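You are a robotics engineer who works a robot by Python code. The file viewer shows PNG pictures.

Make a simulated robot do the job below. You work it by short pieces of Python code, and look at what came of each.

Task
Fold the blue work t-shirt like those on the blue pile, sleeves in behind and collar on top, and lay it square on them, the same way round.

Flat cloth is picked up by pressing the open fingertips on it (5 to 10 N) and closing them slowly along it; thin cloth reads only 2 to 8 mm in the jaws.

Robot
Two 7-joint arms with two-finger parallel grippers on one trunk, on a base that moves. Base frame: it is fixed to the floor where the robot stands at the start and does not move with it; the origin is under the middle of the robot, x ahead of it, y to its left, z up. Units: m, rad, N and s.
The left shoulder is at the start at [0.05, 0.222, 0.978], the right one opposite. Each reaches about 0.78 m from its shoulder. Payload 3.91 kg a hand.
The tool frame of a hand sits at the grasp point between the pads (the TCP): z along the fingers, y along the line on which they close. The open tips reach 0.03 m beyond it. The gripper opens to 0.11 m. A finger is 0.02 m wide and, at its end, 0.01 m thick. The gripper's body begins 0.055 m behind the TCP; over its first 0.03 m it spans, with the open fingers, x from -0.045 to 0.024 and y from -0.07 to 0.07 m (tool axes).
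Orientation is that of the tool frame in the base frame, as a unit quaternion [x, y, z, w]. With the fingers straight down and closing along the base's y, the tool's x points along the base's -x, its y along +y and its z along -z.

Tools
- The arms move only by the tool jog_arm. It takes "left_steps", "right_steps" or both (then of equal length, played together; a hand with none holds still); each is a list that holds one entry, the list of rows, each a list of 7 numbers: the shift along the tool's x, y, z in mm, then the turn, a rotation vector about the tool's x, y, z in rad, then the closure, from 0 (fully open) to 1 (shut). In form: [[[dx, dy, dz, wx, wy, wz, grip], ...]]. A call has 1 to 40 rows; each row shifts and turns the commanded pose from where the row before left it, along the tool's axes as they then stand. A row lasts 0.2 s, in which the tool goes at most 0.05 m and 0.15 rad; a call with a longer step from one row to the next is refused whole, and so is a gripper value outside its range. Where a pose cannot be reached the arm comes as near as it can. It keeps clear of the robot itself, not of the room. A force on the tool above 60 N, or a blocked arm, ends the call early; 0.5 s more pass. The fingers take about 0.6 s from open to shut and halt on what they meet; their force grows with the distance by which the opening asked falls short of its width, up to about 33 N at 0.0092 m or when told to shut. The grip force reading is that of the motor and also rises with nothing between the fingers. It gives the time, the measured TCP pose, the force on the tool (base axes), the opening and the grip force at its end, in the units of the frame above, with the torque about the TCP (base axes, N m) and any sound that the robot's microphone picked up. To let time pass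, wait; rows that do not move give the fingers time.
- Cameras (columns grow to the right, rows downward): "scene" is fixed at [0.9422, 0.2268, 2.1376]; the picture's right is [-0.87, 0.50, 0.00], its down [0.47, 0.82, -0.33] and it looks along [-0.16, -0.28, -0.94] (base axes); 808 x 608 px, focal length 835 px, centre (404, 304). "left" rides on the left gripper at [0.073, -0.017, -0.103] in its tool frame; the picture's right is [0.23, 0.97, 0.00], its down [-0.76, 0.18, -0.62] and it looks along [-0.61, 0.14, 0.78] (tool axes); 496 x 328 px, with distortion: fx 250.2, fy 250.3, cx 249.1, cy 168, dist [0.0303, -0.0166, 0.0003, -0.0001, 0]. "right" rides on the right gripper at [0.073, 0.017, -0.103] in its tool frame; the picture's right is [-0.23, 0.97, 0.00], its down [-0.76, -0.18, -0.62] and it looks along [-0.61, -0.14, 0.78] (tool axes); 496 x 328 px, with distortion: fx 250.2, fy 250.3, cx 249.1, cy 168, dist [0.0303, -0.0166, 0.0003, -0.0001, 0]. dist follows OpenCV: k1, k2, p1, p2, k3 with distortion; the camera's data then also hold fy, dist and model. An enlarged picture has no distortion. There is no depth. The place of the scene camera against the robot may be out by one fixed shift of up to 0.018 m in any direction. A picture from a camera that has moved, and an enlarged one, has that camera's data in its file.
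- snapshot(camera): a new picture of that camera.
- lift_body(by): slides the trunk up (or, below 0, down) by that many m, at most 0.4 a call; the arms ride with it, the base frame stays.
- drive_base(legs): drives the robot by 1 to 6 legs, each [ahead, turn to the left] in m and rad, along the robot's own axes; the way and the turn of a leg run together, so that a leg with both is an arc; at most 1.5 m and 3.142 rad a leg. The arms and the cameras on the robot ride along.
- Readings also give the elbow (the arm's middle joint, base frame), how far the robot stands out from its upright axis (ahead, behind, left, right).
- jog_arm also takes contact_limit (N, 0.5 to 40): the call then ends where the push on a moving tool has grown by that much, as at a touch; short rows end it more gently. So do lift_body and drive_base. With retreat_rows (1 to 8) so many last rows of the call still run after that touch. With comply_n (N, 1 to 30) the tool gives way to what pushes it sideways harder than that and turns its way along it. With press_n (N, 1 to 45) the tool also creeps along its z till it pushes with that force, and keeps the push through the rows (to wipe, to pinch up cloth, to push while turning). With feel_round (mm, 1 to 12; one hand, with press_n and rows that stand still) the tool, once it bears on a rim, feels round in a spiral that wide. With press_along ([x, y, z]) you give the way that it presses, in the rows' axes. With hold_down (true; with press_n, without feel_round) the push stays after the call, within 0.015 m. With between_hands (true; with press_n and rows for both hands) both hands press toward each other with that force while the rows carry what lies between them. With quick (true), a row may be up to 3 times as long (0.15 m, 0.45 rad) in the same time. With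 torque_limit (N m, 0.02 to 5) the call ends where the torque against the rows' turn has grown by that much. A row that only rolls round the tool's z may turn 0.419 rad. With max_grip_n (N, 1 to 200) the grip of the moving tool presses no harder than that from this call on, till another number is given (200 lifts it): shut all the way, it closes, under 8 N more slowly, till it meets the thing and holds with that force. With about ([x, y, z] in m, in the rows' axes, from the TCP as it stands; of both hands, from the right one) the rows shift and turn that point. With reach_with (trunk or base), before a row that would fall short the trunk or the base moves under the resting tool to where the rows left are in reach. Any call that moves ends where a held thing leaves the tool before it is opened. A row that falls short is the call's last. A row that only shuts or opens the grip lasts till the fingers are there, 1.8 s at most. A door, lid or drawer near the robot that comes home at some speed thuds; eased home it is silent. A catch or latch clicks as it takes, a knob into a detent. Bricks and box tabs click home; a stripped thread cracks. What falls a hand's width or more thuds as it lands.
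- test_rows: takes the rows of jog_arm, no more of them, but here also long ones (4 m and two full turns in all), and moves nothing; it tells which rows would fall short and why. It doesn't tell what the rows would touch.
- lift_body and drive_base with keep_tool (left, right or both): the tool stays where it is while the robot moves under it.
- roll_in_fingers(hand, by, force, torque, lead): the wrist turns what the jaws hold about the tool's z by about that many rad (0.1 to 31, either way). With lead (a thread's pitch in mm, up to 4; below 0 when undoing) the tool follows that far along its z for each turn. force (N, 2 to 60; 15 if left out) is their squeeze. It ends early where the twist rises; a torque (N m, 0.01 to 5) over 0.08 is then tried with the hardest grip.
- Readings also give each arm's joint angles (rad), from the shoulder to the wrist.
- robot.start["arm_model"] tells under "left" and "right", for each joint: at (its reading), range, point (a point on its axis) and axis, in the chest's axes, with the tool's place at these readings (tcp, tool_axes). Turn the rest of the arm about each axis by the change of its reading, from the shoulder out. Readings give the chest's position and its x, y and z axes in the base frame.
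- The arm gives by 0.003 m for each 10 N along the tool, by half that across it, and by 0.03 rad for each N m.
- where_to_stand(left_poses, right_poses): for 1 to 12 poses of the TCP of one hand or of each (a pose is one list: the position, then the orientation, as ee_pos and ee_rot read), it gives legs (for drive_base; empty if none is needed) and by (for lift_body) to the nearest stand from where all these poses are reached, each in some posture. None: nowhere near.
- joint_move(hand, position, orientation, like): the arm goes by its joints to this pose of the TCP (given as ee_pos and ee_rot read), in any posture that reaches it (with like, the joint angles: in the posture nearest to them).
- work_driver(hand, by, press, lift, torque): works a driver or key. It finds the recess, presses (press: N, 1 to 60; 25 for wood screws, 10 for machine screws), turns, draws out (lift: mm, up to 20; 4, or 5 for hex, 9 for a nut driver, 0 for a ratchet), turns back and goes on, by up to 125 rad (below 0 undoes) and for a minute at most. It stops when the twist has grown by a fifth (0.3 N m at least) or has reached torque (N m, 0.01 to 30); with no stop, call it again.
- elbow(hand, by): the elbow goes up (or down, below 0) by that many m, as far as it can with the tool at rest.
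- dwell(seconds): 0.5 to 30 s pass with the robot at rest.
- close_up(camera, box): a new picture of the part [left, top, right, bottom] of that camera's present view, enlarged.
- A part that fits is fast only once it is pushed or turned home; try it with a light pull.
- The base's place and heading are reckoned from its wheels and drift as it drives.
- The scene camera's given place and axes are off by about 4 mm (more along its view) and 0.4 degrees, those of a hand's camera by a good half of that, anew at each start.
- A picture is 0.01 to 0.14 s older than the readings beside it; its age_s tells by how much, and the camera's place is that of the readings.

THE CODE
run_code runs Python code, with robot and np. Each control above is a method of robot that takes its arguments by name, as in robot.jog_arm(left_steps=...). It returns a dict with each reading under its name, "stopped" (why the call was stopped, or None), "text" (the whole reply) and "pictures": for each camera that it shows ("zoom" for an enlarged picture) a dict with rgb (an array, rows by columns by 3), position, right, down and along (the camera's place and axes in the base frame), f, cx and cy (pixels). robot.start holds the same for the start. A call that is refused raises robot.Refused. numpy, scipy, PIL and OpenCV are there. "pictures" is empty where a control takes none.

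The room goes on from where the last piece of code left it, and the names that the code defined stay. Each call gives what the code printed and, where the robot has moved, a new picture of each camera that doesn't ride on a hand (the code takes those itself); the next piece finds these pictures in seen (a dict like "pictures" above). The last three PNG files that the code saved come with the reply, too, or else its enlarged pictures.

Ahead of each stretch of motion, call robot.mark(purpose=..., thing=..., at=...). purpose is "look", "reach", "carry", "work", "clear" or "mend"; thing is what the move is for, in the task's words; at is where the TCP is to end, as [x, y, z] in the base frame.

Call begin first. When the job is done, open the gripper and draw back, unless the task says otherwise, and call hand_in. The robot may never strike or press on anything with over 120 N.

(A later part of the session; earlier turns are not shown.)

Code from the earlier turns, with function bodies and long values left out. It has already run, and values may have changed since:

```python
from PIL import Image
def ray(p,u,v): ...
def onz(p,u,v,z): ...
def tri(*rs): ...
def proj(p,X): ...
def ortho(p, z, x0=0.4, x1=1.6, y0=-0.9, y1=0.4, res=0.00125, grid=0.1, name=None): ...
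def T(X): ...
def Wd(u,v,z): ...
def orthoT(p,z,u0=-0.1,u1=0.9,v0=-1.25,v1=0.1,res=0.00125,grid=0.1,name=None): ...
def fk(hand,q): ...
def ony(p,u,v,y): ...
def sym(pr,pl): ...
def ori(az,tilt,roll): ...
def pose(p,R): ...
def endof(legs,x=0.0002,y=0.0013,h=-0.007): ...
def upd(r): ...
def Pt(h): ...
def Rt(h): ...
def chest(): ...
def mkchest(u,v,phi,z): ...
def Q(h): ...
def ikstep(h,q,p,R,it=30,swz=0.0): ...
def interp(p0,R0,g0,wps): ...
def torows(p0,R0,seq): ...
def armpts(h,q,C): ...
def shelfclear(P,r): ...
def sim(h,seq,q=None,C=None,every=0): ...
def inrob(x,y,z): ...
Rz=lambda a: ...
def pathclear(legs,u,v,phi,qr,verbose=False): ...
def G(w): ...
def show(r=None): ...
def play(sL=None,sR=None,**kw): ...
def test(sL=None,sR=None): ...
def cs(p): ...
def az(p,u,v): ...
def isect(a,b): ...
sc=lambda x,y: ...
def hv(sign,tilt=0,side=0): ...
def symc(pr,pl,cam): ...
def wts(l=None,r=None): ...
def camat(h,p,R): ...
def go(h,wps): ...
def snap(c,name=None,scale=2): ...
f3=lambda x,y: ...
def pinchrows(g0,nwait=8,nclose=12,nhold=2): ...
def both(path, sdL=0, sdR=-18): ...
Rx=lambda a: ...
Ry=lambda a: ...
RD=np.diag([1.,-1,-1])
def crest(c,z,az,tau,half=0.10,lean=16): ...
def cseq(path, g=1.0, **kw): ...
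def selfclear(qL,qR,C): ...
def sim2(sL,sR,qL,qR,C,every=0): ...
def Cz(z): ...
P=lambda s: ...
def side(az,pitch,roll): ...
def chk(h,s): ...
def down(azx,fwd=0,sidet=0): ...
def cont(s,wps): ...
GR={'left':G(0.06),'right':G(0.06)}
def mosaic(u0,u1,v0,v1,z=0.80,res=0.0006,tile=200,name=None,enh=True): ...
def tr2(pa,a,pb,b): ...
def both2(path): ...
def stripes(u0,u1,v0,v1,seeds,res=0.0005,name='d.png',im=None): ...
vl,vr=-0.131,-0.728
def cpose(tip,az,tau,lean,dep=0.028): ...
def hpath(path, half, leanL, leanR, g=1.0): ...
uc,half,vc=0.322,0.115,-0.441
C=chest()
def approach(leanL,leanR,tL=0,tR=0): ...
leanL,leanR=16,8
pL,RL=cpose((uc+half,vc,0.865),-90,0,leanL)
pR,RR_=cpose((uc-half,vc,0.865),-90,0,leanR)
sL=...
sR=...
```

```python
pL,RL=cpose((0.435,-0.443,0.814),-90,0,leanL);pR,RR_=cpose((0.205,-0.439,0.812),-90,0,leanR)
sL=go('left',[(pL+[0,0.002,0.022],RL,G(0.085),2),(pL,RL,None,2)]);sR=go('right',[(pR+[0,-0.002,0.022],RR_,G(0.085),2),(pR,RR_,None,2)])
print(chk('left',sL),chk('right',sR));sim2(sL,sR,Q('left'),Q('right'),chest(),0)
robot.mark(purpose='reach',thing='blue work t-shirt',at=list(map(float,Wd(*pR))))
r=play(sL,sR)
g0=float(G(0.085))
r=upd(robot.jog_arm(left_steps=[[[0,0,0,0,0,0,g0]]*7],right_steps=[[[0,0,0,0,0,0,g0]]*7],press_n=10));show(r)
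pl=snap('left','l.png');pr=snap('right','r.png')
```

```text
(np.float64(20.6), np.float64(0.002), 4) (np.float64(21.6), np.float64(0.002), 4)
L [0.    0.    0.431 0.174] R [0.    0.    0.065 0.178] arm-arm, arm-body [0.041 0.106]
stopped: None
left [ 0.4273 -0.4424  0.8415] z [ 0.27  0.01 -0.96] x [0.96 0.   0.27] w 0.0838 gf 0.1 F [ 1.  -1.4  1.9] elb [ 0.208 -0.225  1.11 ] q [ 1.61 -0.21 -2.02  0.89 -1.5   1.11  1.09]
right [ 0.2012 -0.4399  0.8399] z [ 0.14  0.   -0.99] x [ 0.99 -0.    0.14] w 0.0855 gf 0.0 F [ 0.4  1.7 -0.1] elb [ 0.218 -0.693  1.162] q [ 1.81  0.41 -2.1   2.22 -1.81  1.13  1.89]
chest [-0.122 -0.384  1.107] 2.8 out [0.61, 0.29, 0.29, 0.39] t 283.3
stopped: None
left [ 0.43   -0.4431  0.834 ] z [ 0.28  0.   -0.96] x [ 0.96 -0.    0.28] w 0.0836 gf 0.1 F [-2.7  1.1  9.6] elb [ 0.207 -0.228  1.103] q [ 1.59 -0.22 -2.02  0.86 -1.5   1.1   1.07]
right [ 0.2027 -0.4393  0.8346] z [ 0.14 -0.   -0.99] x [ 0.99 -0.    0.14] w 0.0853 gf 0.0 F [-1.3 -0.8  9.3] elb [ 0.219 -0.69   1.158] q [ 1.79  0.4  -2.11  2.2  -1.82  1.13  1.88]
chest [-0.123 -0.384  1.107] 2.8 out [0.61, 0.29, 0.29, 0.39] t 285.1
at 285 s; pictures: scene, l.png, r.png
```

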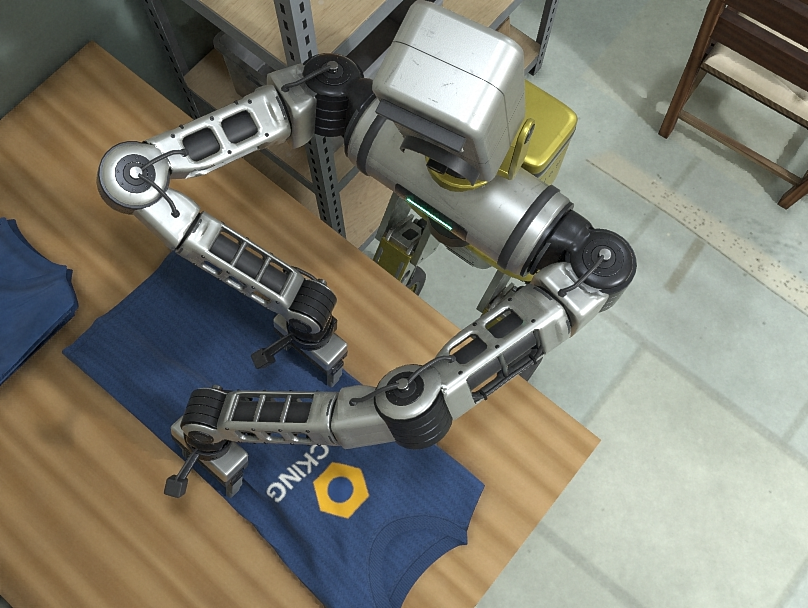

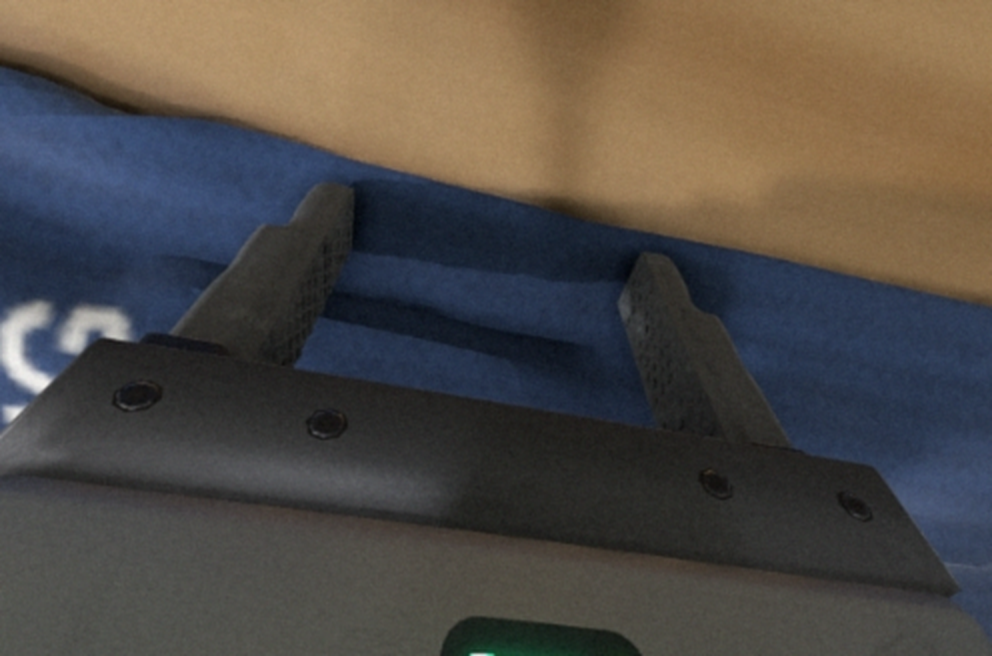

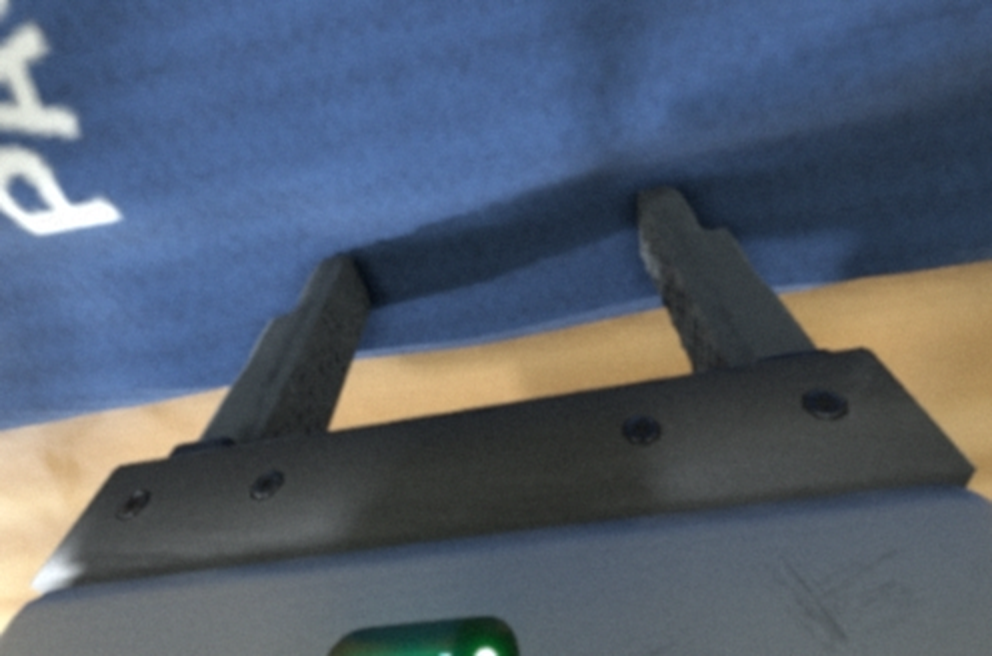

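```python
robot.mark(purpose='work',thing='blue work t-shirt',at=list(map(float,Wd(*Pt('right')))))
r=upd(robot.jog_arm(left_steps=pinchrows(g0,2,10,2),right_steps=pinchrows(g0,2,10,2),press_n=10,max_grip_n=28));show(r)
GR['left']=GR['right']=1
pl=snap('left','l.png');pr=snap('right','r.png')
im=mosaic(0.10,0.56,-0.82,-0.04,name='m.png',enh=False)
```

```text
stopped: None
left [ 0.431  -0.4437  0.8339] z [ 0.27 -0.   -0.96] x [ 0.96 -0.    0.27] w 0.0051 gf 33.5 F [-0.9 -1.5 10.7] elb [ 0.207 -0.229  1.102] q [ 1.58 -0.22 -2.02  0.84 -1.5   1.1   1.06]
right [ 0.2028 -0.4387  0.8343] z [ 0.14  0.   -0.99] x [ 0.99 -0.    0.14] w 0.0063 gf 30.5 F [ 0.3  2.1 10.2] elb [ 0.22  -0.691  1.157] q [ 1.79  0.4  -2.11  2.2  -1.83  1.13  1.89]
chest [-0.123 -0.384  1.107] 2.8 out [0.62, 0.29, 0.29, 0.39] t 289.6
at 290 s; pictures: scene, l.png, r.png, m.png
```

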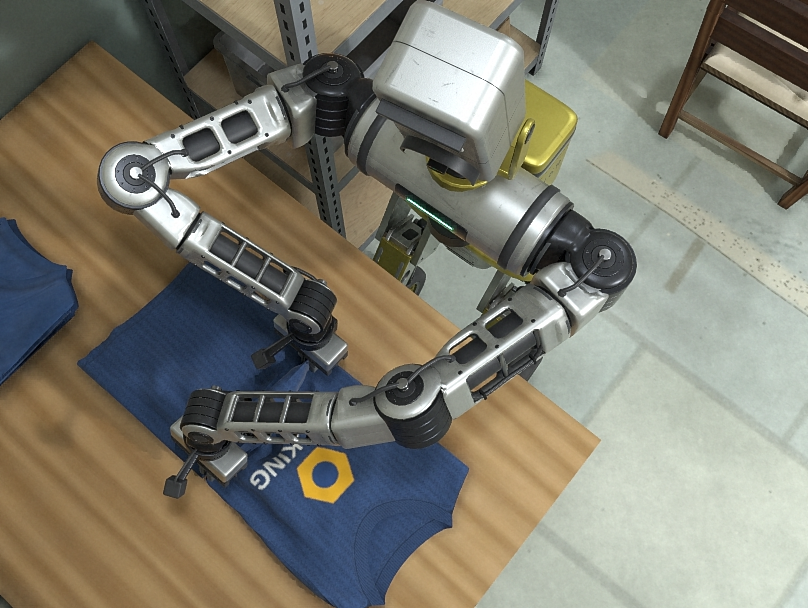

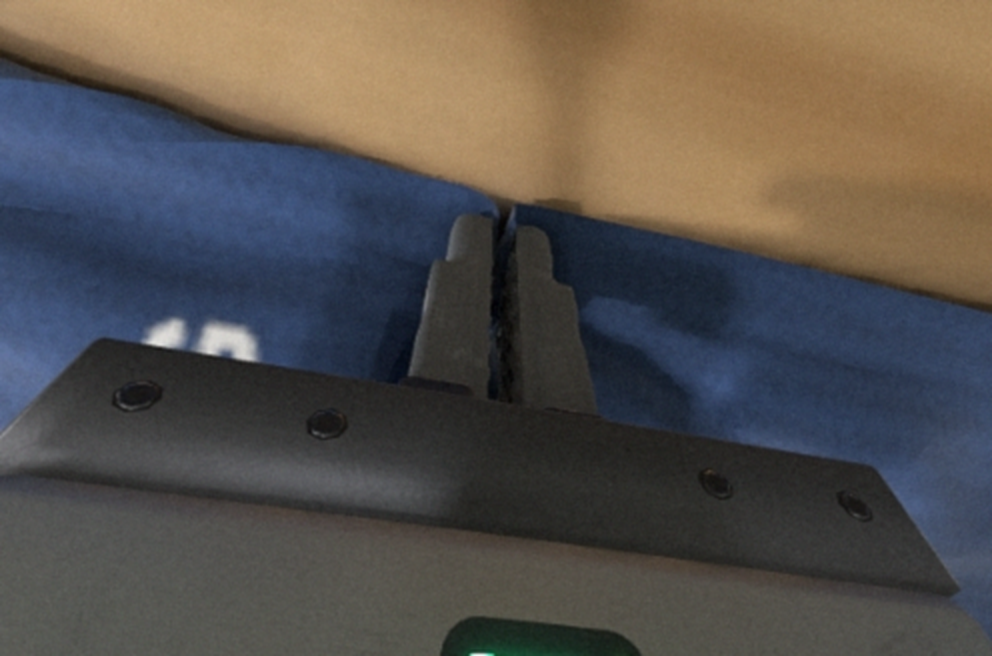

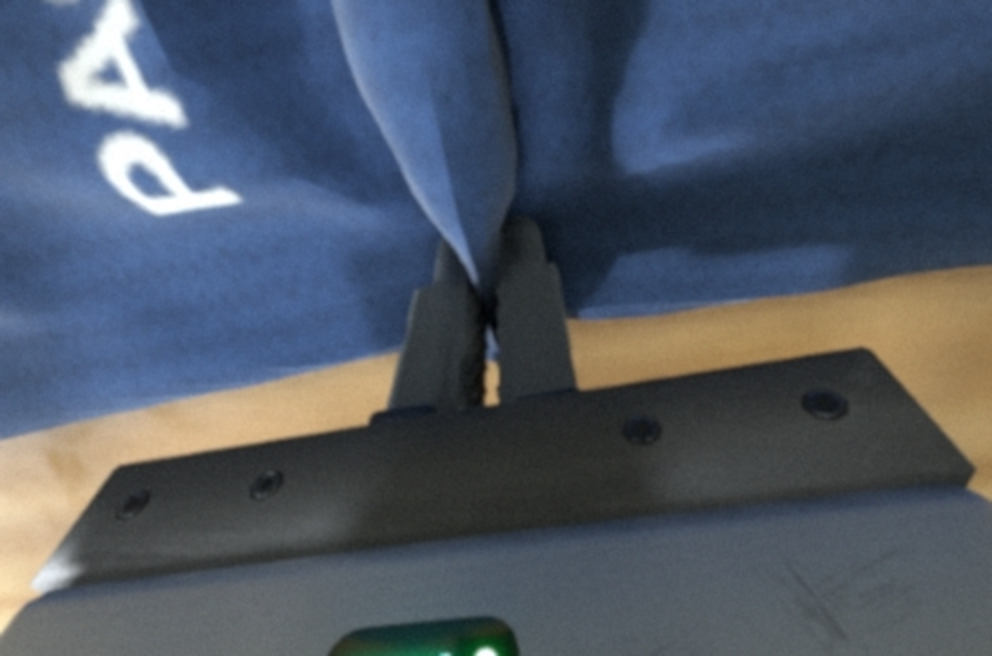

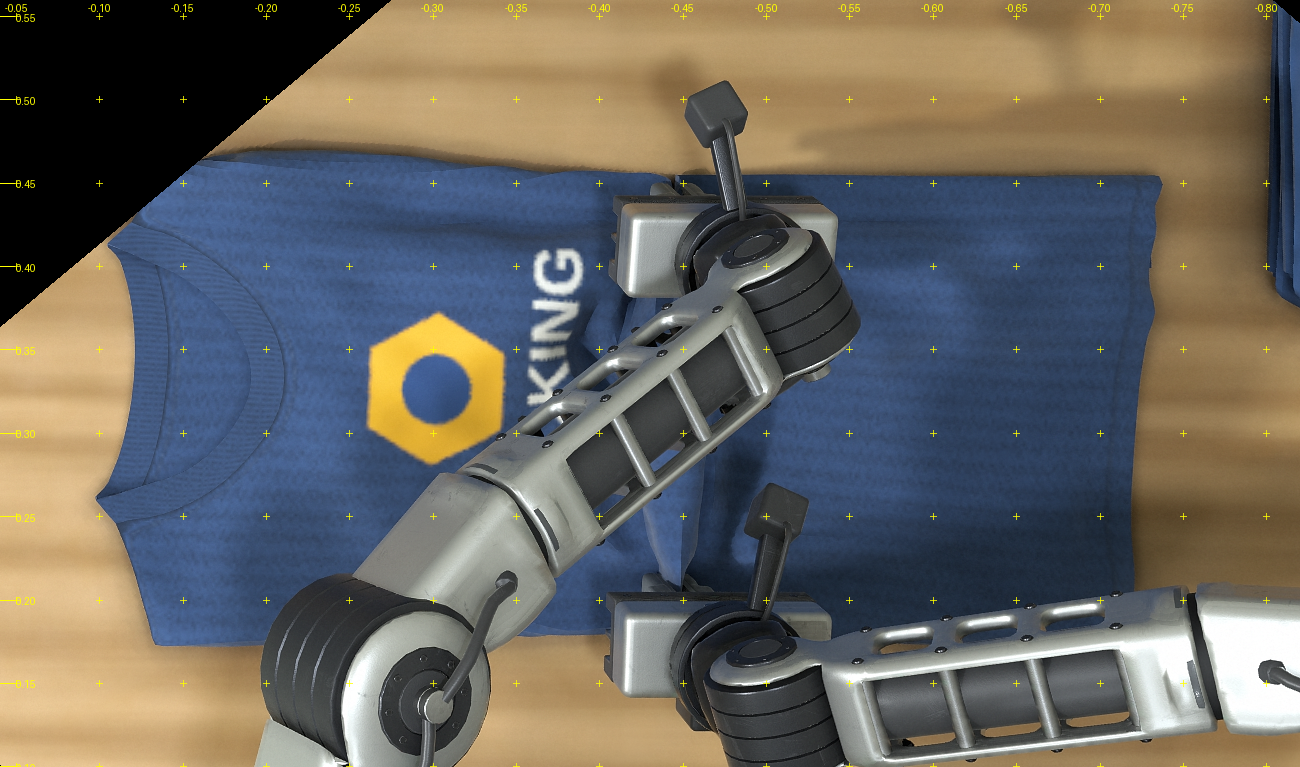

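```python
tL0=Pt('left')+0.028*Rt('left')[:,2];tR0=Pt('right')+0.028*Rt('right')[:,2];print(tL0,tR0)
def vpath(path,gL=1.0,gR=1.0):
    # rows: (v,ztip,tauL,tauR,n); the crest stays along u
    sL=[];sR=[]
    for a,b in zip(path[:-1],path[1:]):
        for i in range(1,int(b[4])+1):
            x=np.array(a[:4])+(np.array(b[:4])-np.array(a[:4]))*i/b[4]
            sL.append((*cpose((tL0[0]+0.001,x[0]-0.0025,x[1]),-90,x[2],leanL),gL));sR.append((*cpose((tR0[0]-0.001,x[0]+0.0025,x[1]),-90,x[3],leanR),gR))
    return sL,sR
P1=[(-0.441,0.807,0,0,0),(-0.432,0.83,0,-1,2),(-0.365,0.905,2,-7,4)]
P2=[(-0.365,0.905,2,-7,0),(-0.25,1.02,6,-18,6),(-0.15,1.105,10,-28,5),(-0.135,1.12,10,-30,2),(-0.135,1.12,10,-30,2)]
P3=[(-0.135,1.12,10,-30,0),(-0.16,1.10,10,-28,2),(-0.265,1.05,10,-22,5),(-0.475,0.85,14,-14,10),(-0.505,0.826,16,-12,2),(-0.518,0.819,17,-12,2)]
qa,qb=Q('left'),Q('right')
for P in (P1,P2,P3):
    a,b=vpath(P);qa,qb=sim2(a,b,qa,qb,chest(),0)
sL,sR=vpath(P1);print(chk('left',sL),chk('right',sR))
robot.mark(purpose='work',thing='blue work t-shirt',at=list(map(float,Wd(0.205,-0.135,1.145))))
r=play(sL,sR)
pl=snap('left','l.png');pr=snap('right','r.png')
z=cs(robot.close_up(camera='scene',box=[60,270,500,601])['pictures']['zoom']);Image.fromarray((z['rgb']*1.5).clip(0,255).astype(np.uint8)).resize((1212,912),Image.LANCZOS).save('z.png')
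```

```text
[ 0.43868103 -0.4437754   0.80696548] [ 0.2067062  -0.43868427  0.80657611]
L [0.    0.    0.431 0.178] R [0.    0.    0.064 0.184] arm-arm, arm-body [0.041 0.093]
L [0.    0.    0.431 0.242] R [0.    0.    0.064 0.242] arm-arm, arm-body [0.036 0.087]
L [0.    0.    0.431 0.169] R [0.    0.    0.064 0.18 ] arm-arm, arm-body [0.043 0.086]
(np.float64(25.3), np.float64(0.009), 6) (np.float64(24.6), np.float64(0.026), 6)
stopped: None
left [ 0.4316 -0.3663  0.9272] z [ 0.27 -0.02 -0.96] x [0.96 0.01 0.27] w 0.0049 gf 33.1 F [ 2.   0.3 -0.3] elb [ 0.208 -0.137  1.17 ] q [ 1.81  0.09 -1.95  1.21 -1.45  1.17  1.06]
right [ 0.2015 -0.3669  0.9282] z [ 0.14  0.11 -0.98] x [ 0.99 -0.01  0.14] w 0.0061 gf 30.5 F [ 0.7  0.8 -0.7] elb [ 0.216 -0.662  1.2  ] q [ 1.92  0.31 -1.85  2.13 -1.54  1.18  1.86]
chest [-0.122 -0.384  1.106] 2.8 out [0.62, 0.29, 0.3, 0.36] t 291.7
at 292 s; pictures: scene, l.png, r.png, z.png
```

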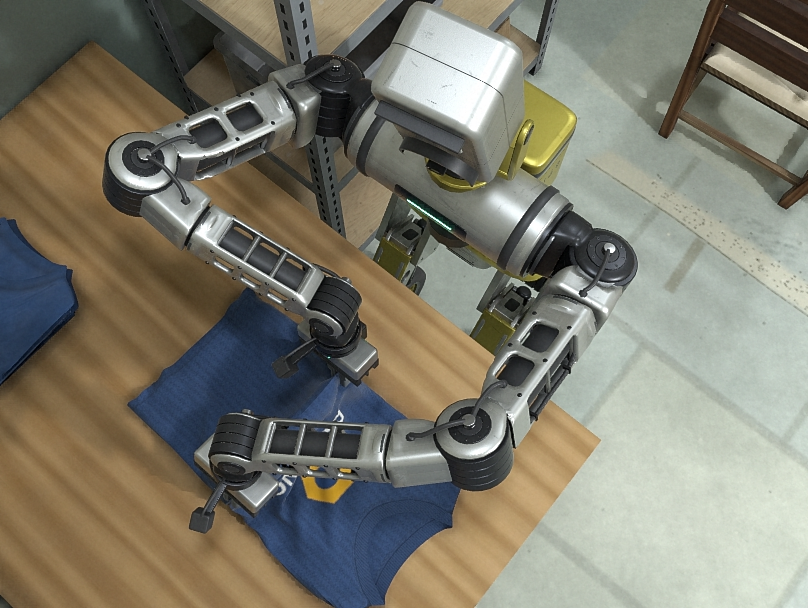

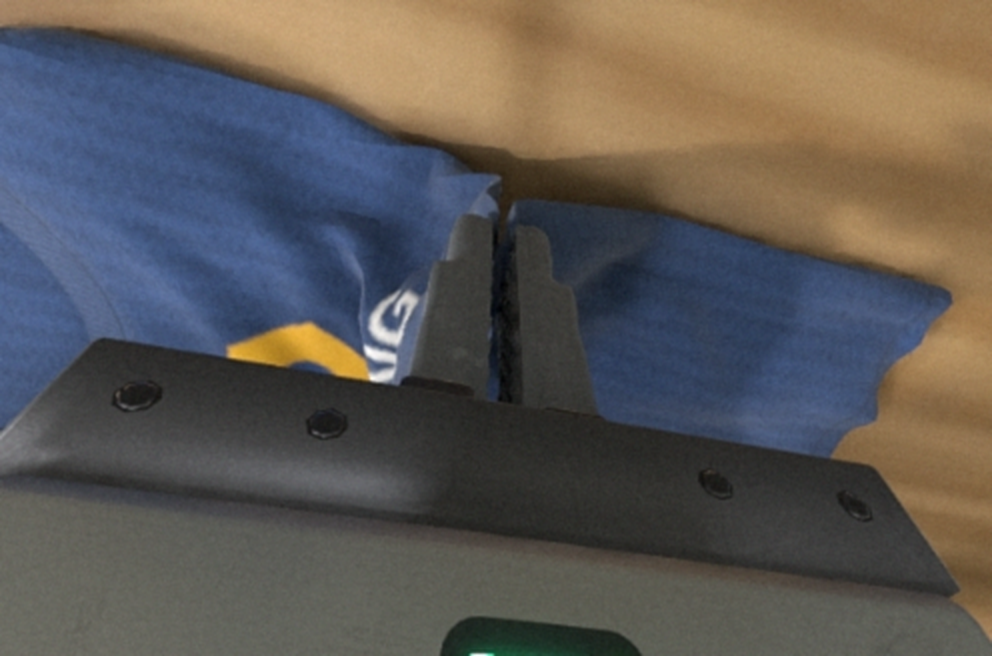

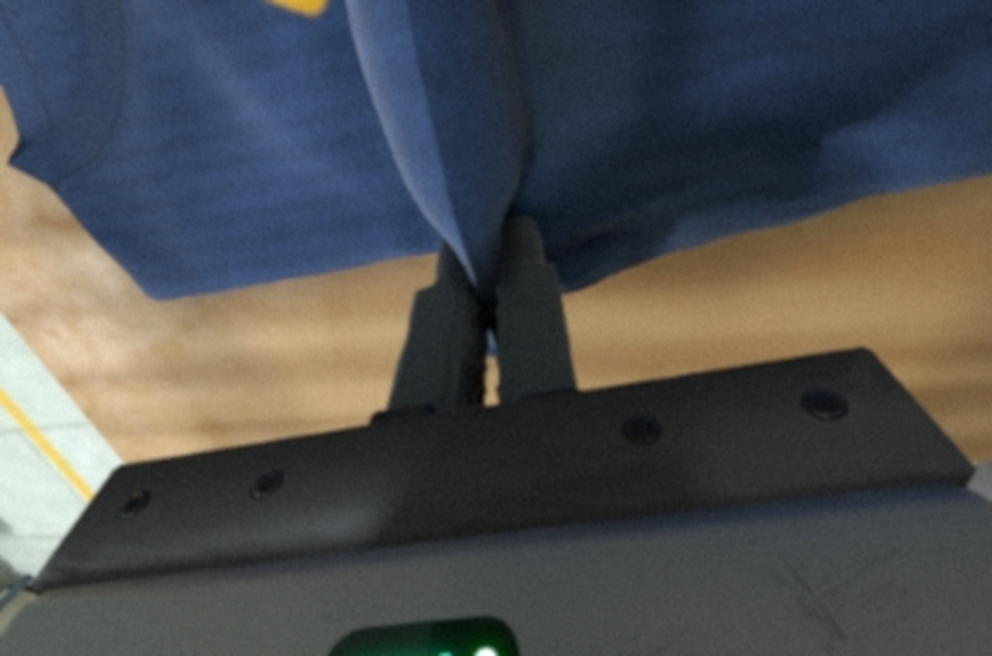

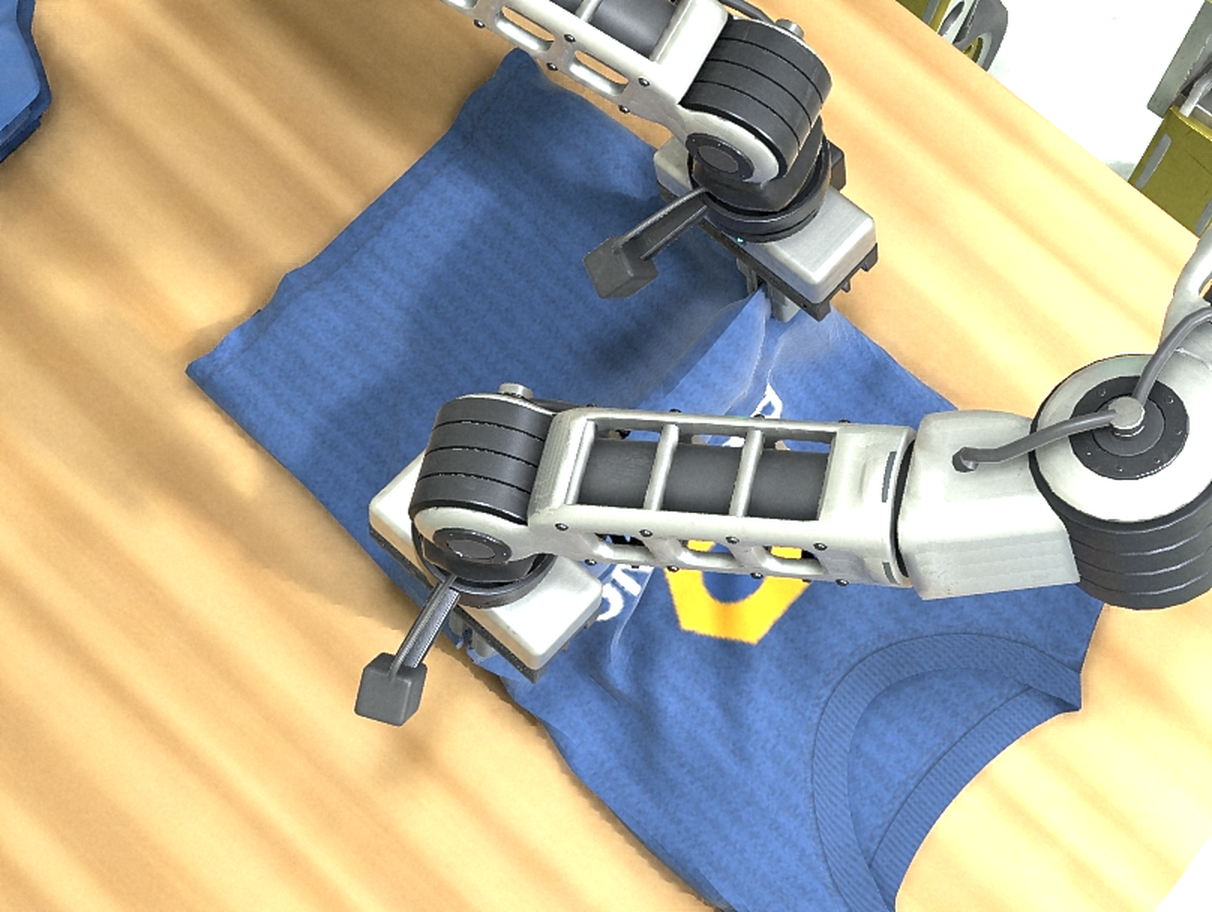

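```python
sL,sR=vpath(P2);print(chk('left',sL),chk('right',sR));sim2(sL,sR,Q('left'),Q('right'),chest(),0);test(sL,sR)
r=play(sL,sR)
pl=snap('left','l.png');pr=snap('right','r.png')
z=cs(robot.close_up(camera='scene',box=[250,380,553,608])['pictures']['zoom']);Image.fromarray((z['rgb']*1.5).clip(0,255).astype(np.uint8)).resize((1212,912),Image.LANCZOS).save('z.png')
```

```text
(np.float64(30.7), np.float64(0.023), 15) (np.float64(30.3), np.float64(0.039), 15)
L [0.    0.    0.431 0.241] R [0.    0.    0.065 0.241] arm-arm, arm-body [0.037 0.086]
test: every row is in reach
stopped: None
left [ 0.4319 -0.1311  1.1453] z [ 0.28 -0.17 -0.95] x [0.96 0.05 0.27] w 0.0049 gf 33.6 F [ 0.3 -1.6 -0.3] elb [0.128 0.009 1.234] q [ 2.12  0.62 -1.77  1.14 -1.2   1.54  0.5 ]
right [ 0.2023 -0.1469  1.1434] z [ 0.14  0.5  -0.86] x [ 0.99 -0.07  0.12] w 0.0061 gf 30.5 F [-1.2  0.7 -0.5] elb [ 0.187 -0.525  1.253] q [ 2.09 -0.16 -1.41  1.39 -1.28  1.22  1.73]
chest [-0.122 -0.384  1.107] 2.8 out [0.63, 0.29, 0.45, 0.29] t 295.3
at 297 s; pictures: scene, l.png, r.png, z.png
```

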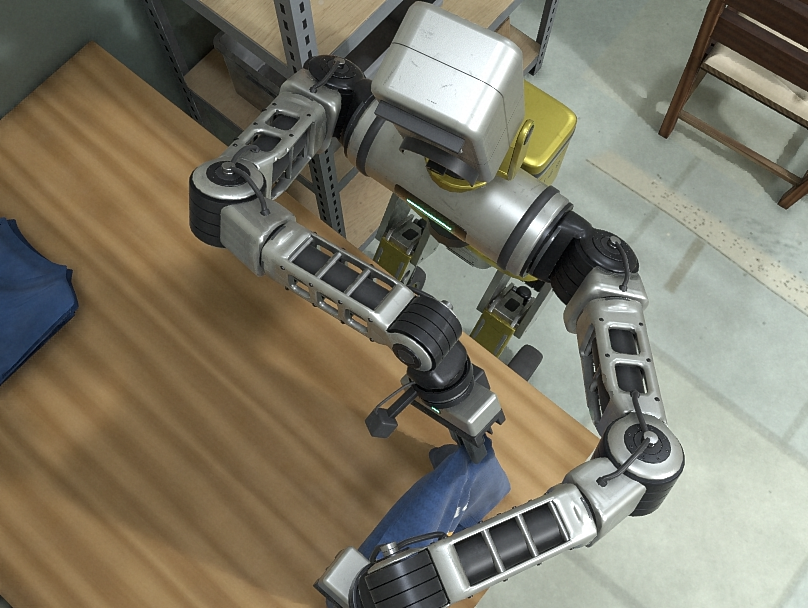

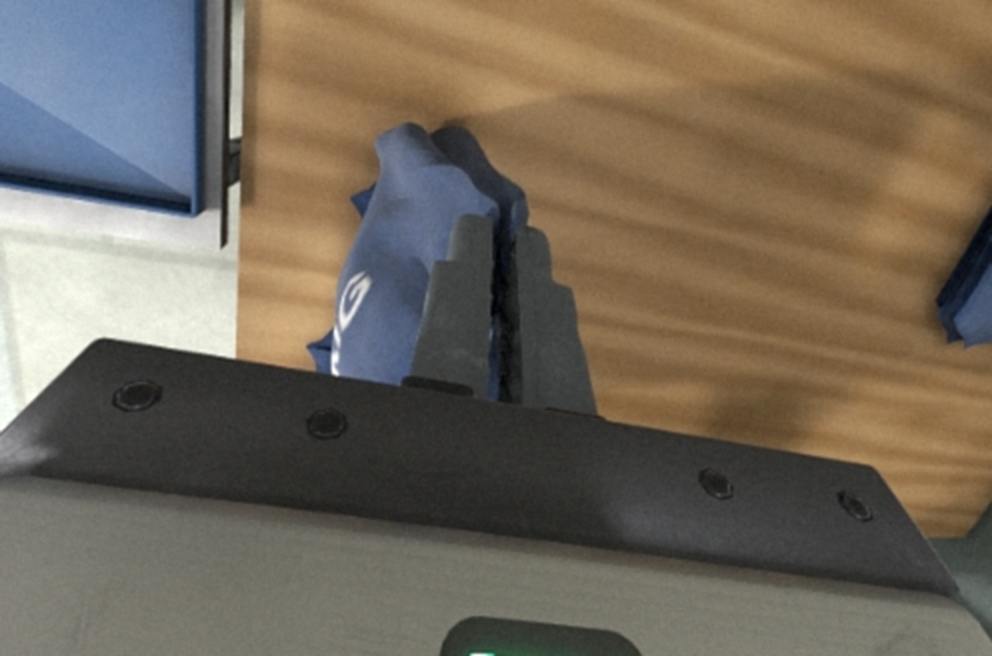

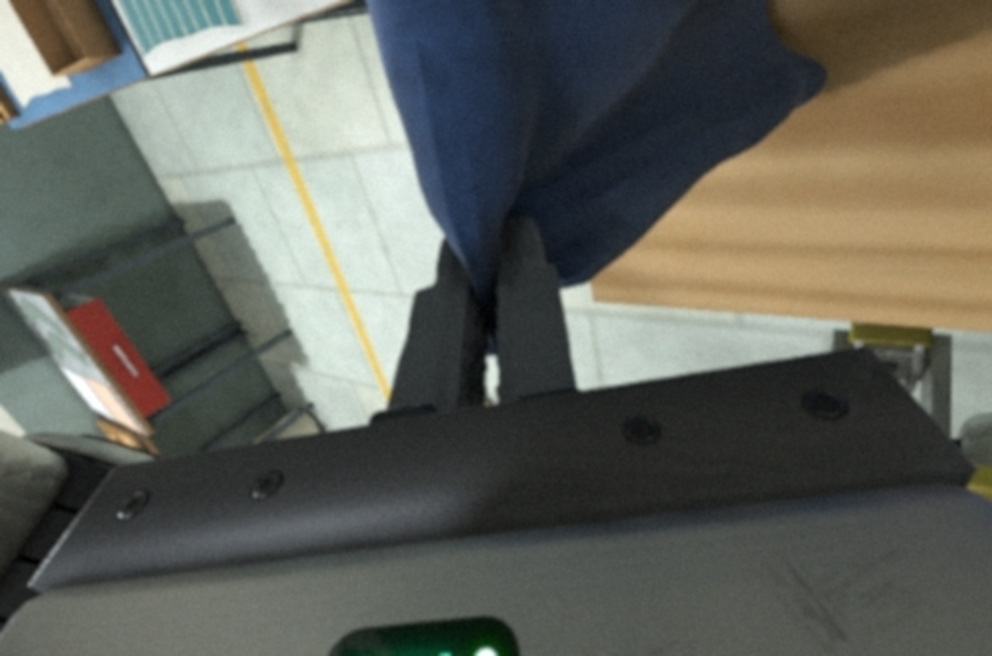

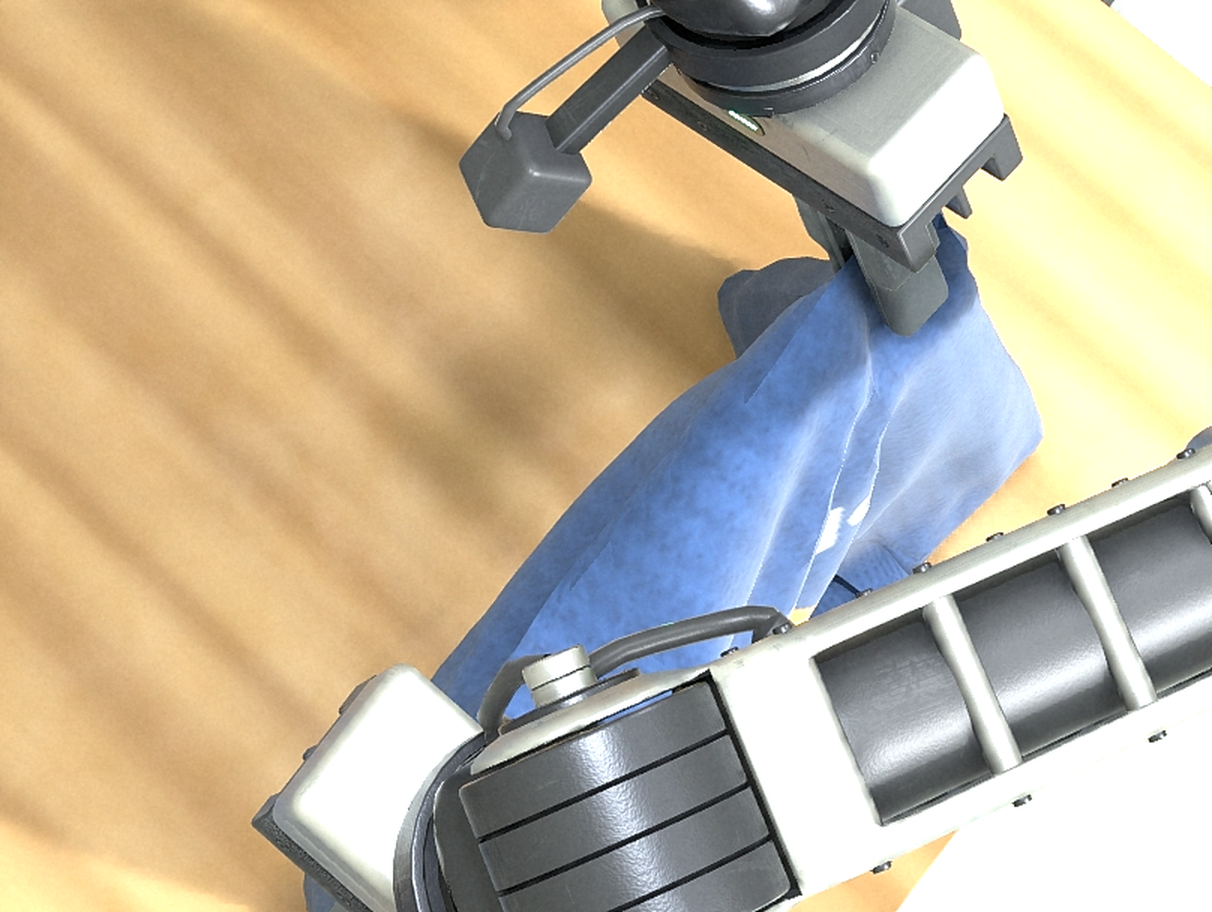

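```python
print(tr2(z,(720/1.5,295/1.5),pr,(826/2,76/2)))
print(tr2(z,(737/1.5,357/1.5),pr,(772/2,20/2)))
z1=robot.close_up(camera='left',box=[130,40,330,200])['pictures']['zoom'];Image.fromarray((z1['rgb']*1.7).clip(0,255).astype(np.uint8)).resize((1240,820),Image.LANCZOS).save('z1.png')
z2=robot.close_up(camera='right',box=[260,0,480,160])['pictures']['zoom'];Image.fromarray((z2['rgb']*2.2).clip(0,255).astype(np.uint8)).resize((1240,820),Image.LANCZOS).save('z2.png')
for zz in (0.8,0.83,0.86,0.9): print(zz,T(onz(pl,455/2,128/2,zz)).round(3),T(onz(pl,405/2,125/2,zz)).round(3),T(onz(pl,352/2,198/2,zz)).round(3))
```

```text
(array([ 0.1949, -0.1945,  0.8154]), array([0.0022, 0.0022]))
(array([ 0.2292, -0.1709,  0.8955]), array([0.0075, 0.0075]))
0.8 [ 0.469 -0.169  0.8  ] [ 0.462 -0.127  0.8  ] [ 0.395 -0.092  0.8  ]
0.83 [ 0.469 -0.164  0.83 ] [ 0.463 -0.125  0.83 ] [ 0.4   -0.092  0.83 ]
0.86 [ 0.469 -0.159  0.86 ] [ 0.463 -0.123  0.86 ] [ 0.405 -0.092  0.86 ]
0.9 [ 0.47  -0.152  0.9  ] [ 0.465 -0.12   0.9  ] [ 0.412 -0.092  0.9  ]
at 301 s; pictures: z1.png, z2.png
```

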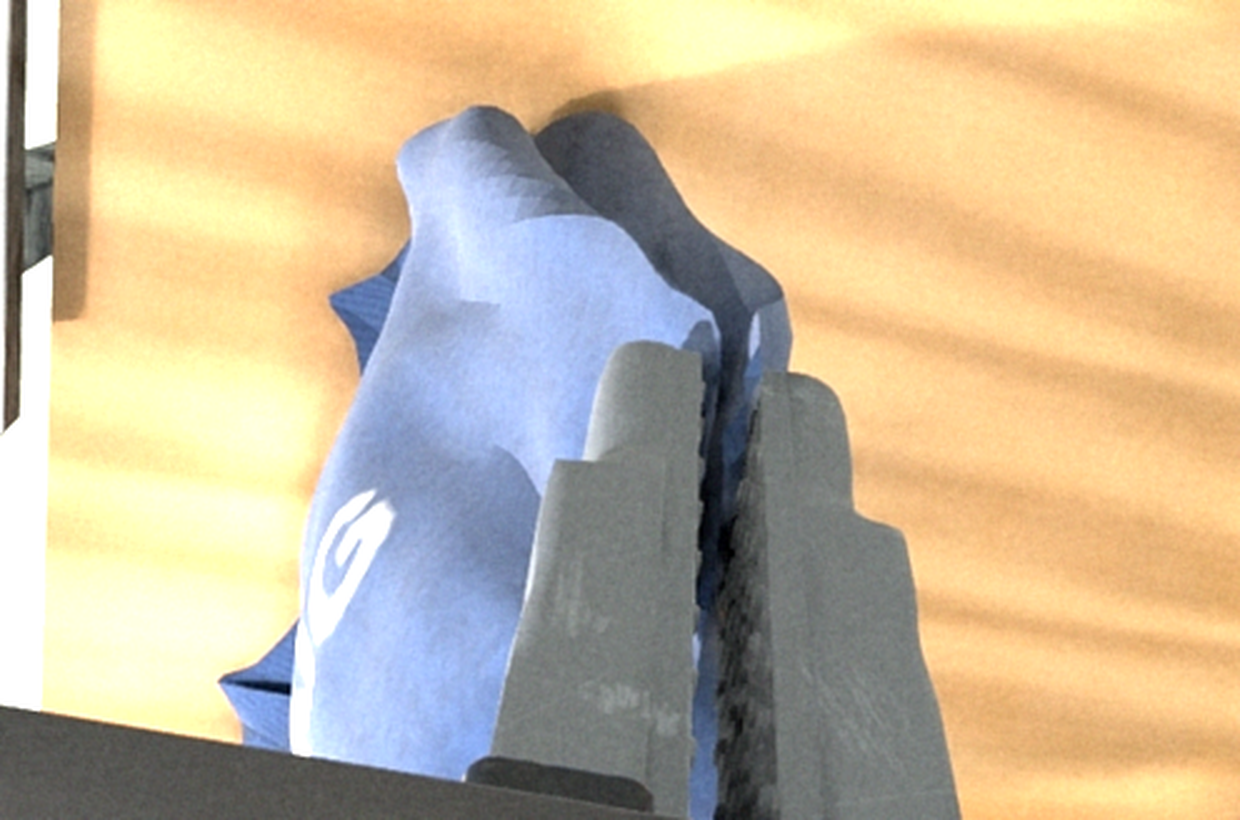

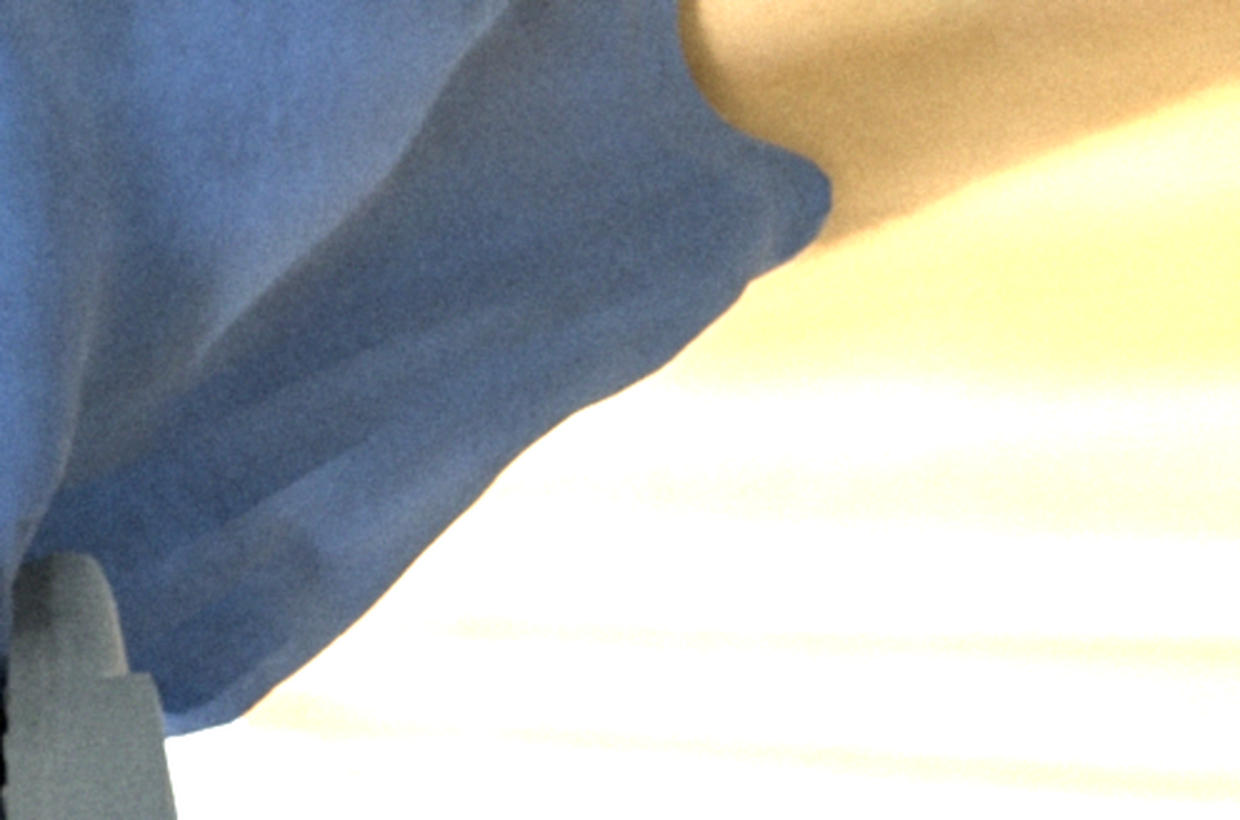

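```python
P3=[(-0.135,1.12,10,-30,0),(-0.145,1.097,10,-28,2),(-0.235,1.085,10,-24,4),(-0.285,1.06,11,-22,3),(-0.40,0.95,15,-18,6),(-0.495,0.853,20,-14,5),(-0.522,0.83,22,-12,2),(-0.53,0.824,22,-12,2)]
sL,sR=vpath(P3);print(chk('left',sL),chk('right',sR));sim2(sL,sR,Q('left'),Q('right'),chest(),6);test(sL,sR)
```

```text
(np.float64(27.0), np.float64(0.017), 24) (np.float64(26.8), np.float64(0.021), 24)
   5 [ 0.432 -0.233  1.112] q [ 2.07  0.47 -1.78  1.24 -1.21  1.42  0.74] elb [ 0.15 -0.03  1.23] err 0.000 0.00
   11 [ 0.432 -0.339  1.031] q [ 1.94  0.28 -1.81  1.28 -1.28  1.2   0.95] elb [ 0.19 -0.08  1.21] err 0.000 0.00
   17 [ 0.432 -0.451  0.917] q [ 1.72 -0.   -1.88  1.11 -1.39  0.96  1.09] elb [ 0.21 -0.16  1.14] err 0.000 0.00
   23 [ 0.432 -0.522  0.849] q [ 1.52 -0.24 -1.89  0.8  -1.41  0.85  1.04] elb [ 0.21 -0.23  1.09] err 0.000 0.00
   5 [ 0.202 -0.244  1.11 ] q [ 2.06  0.12 -1.45  1.74 -1.27  1.26  1.78] elb [ 0.2  -0.61  1.25] err 0.000 0.00
   11 [ 0.202 -0.349  1.031] q [ 1.96  0.45 -1.57  2.13 -1.39  1.21  1.79] elb [ 0.2  -0.7   1.21] err 0.000 0.00
   17 [ 0.202 -0.462  0.919] q [ 1.79  0.82 -1.83  2.39 -1.7   1.13  1.66] elb [ 0.16 -0.8   1.15] err 0.000 0.00
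   23 [ 0.202 -0.533  0.851] q [ 1.67  1.05 -2.    2.4  -1.92  1.08  1.49] elb [ 0.12 -0.84  1.12] err 0.000 0.00
L [0.    0.    0.431 0.168] R [0.    0.    0.062 0.185] arm-arm, arm-body [0.041 0.083]
test: every row is in reach
at 305 s; pictures: scene
```

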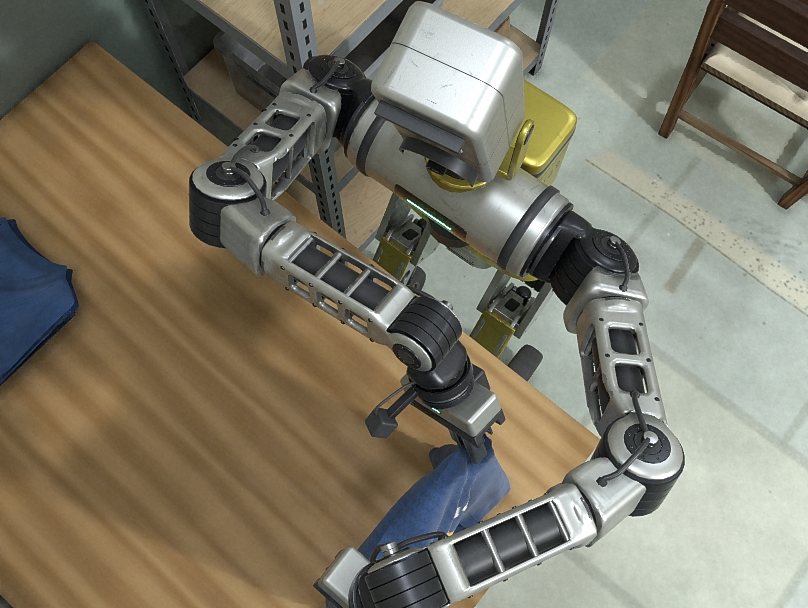

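```python
robot.mark(purpose='work',thing='blue work t-shirt',at=list(map(float,Wd(0.202,-0.533,0.851))))
r=play(sL[:10],sR[:10])
pl=snap('left','l.png');pr=snap('right','r.png')
z=cs(robot.close_up(camera='scene',box=[200,370,516,608])['pictures']['zoom']);Image.fromarray((z['rgb']*1.5).clip(0,255).astype(np.uint8)).resize((1212,912),Image.LANCZOS).save('z.png')
```

```text
stopped: None
left [ 0.4324 -0.3016  1.0684] z [ 0.28 -0.2  -0.94] x [0.96 0.06 0.27] w 0.0049 gf 32.9 F [1.1 2.5 1.1] elb [ 0.174 -0.063  1.224] q [ 2.    0.35 -1.8   1.27 -1.24  1.29  0.88]
right [ 0.2012 -0.3123  1.0679] z [ 0.13  0.36 -0.92] x [ 0.99 -0.05  0.12] w 0.0061 gf 29.9 F [-0.9  2.7 -0.4] elb [ 0.202 -0.669  1.233] q [ 2.02  0.33 -1.52  1.99 -1.3   1.23  1.78]
chest [-0.122 -0.384  1.107] 2.8 out [0.62, 0.29, 0.38, 0.35] t 307.8
at 309 s; pictures: scene, l.png, r.png, z.png
```

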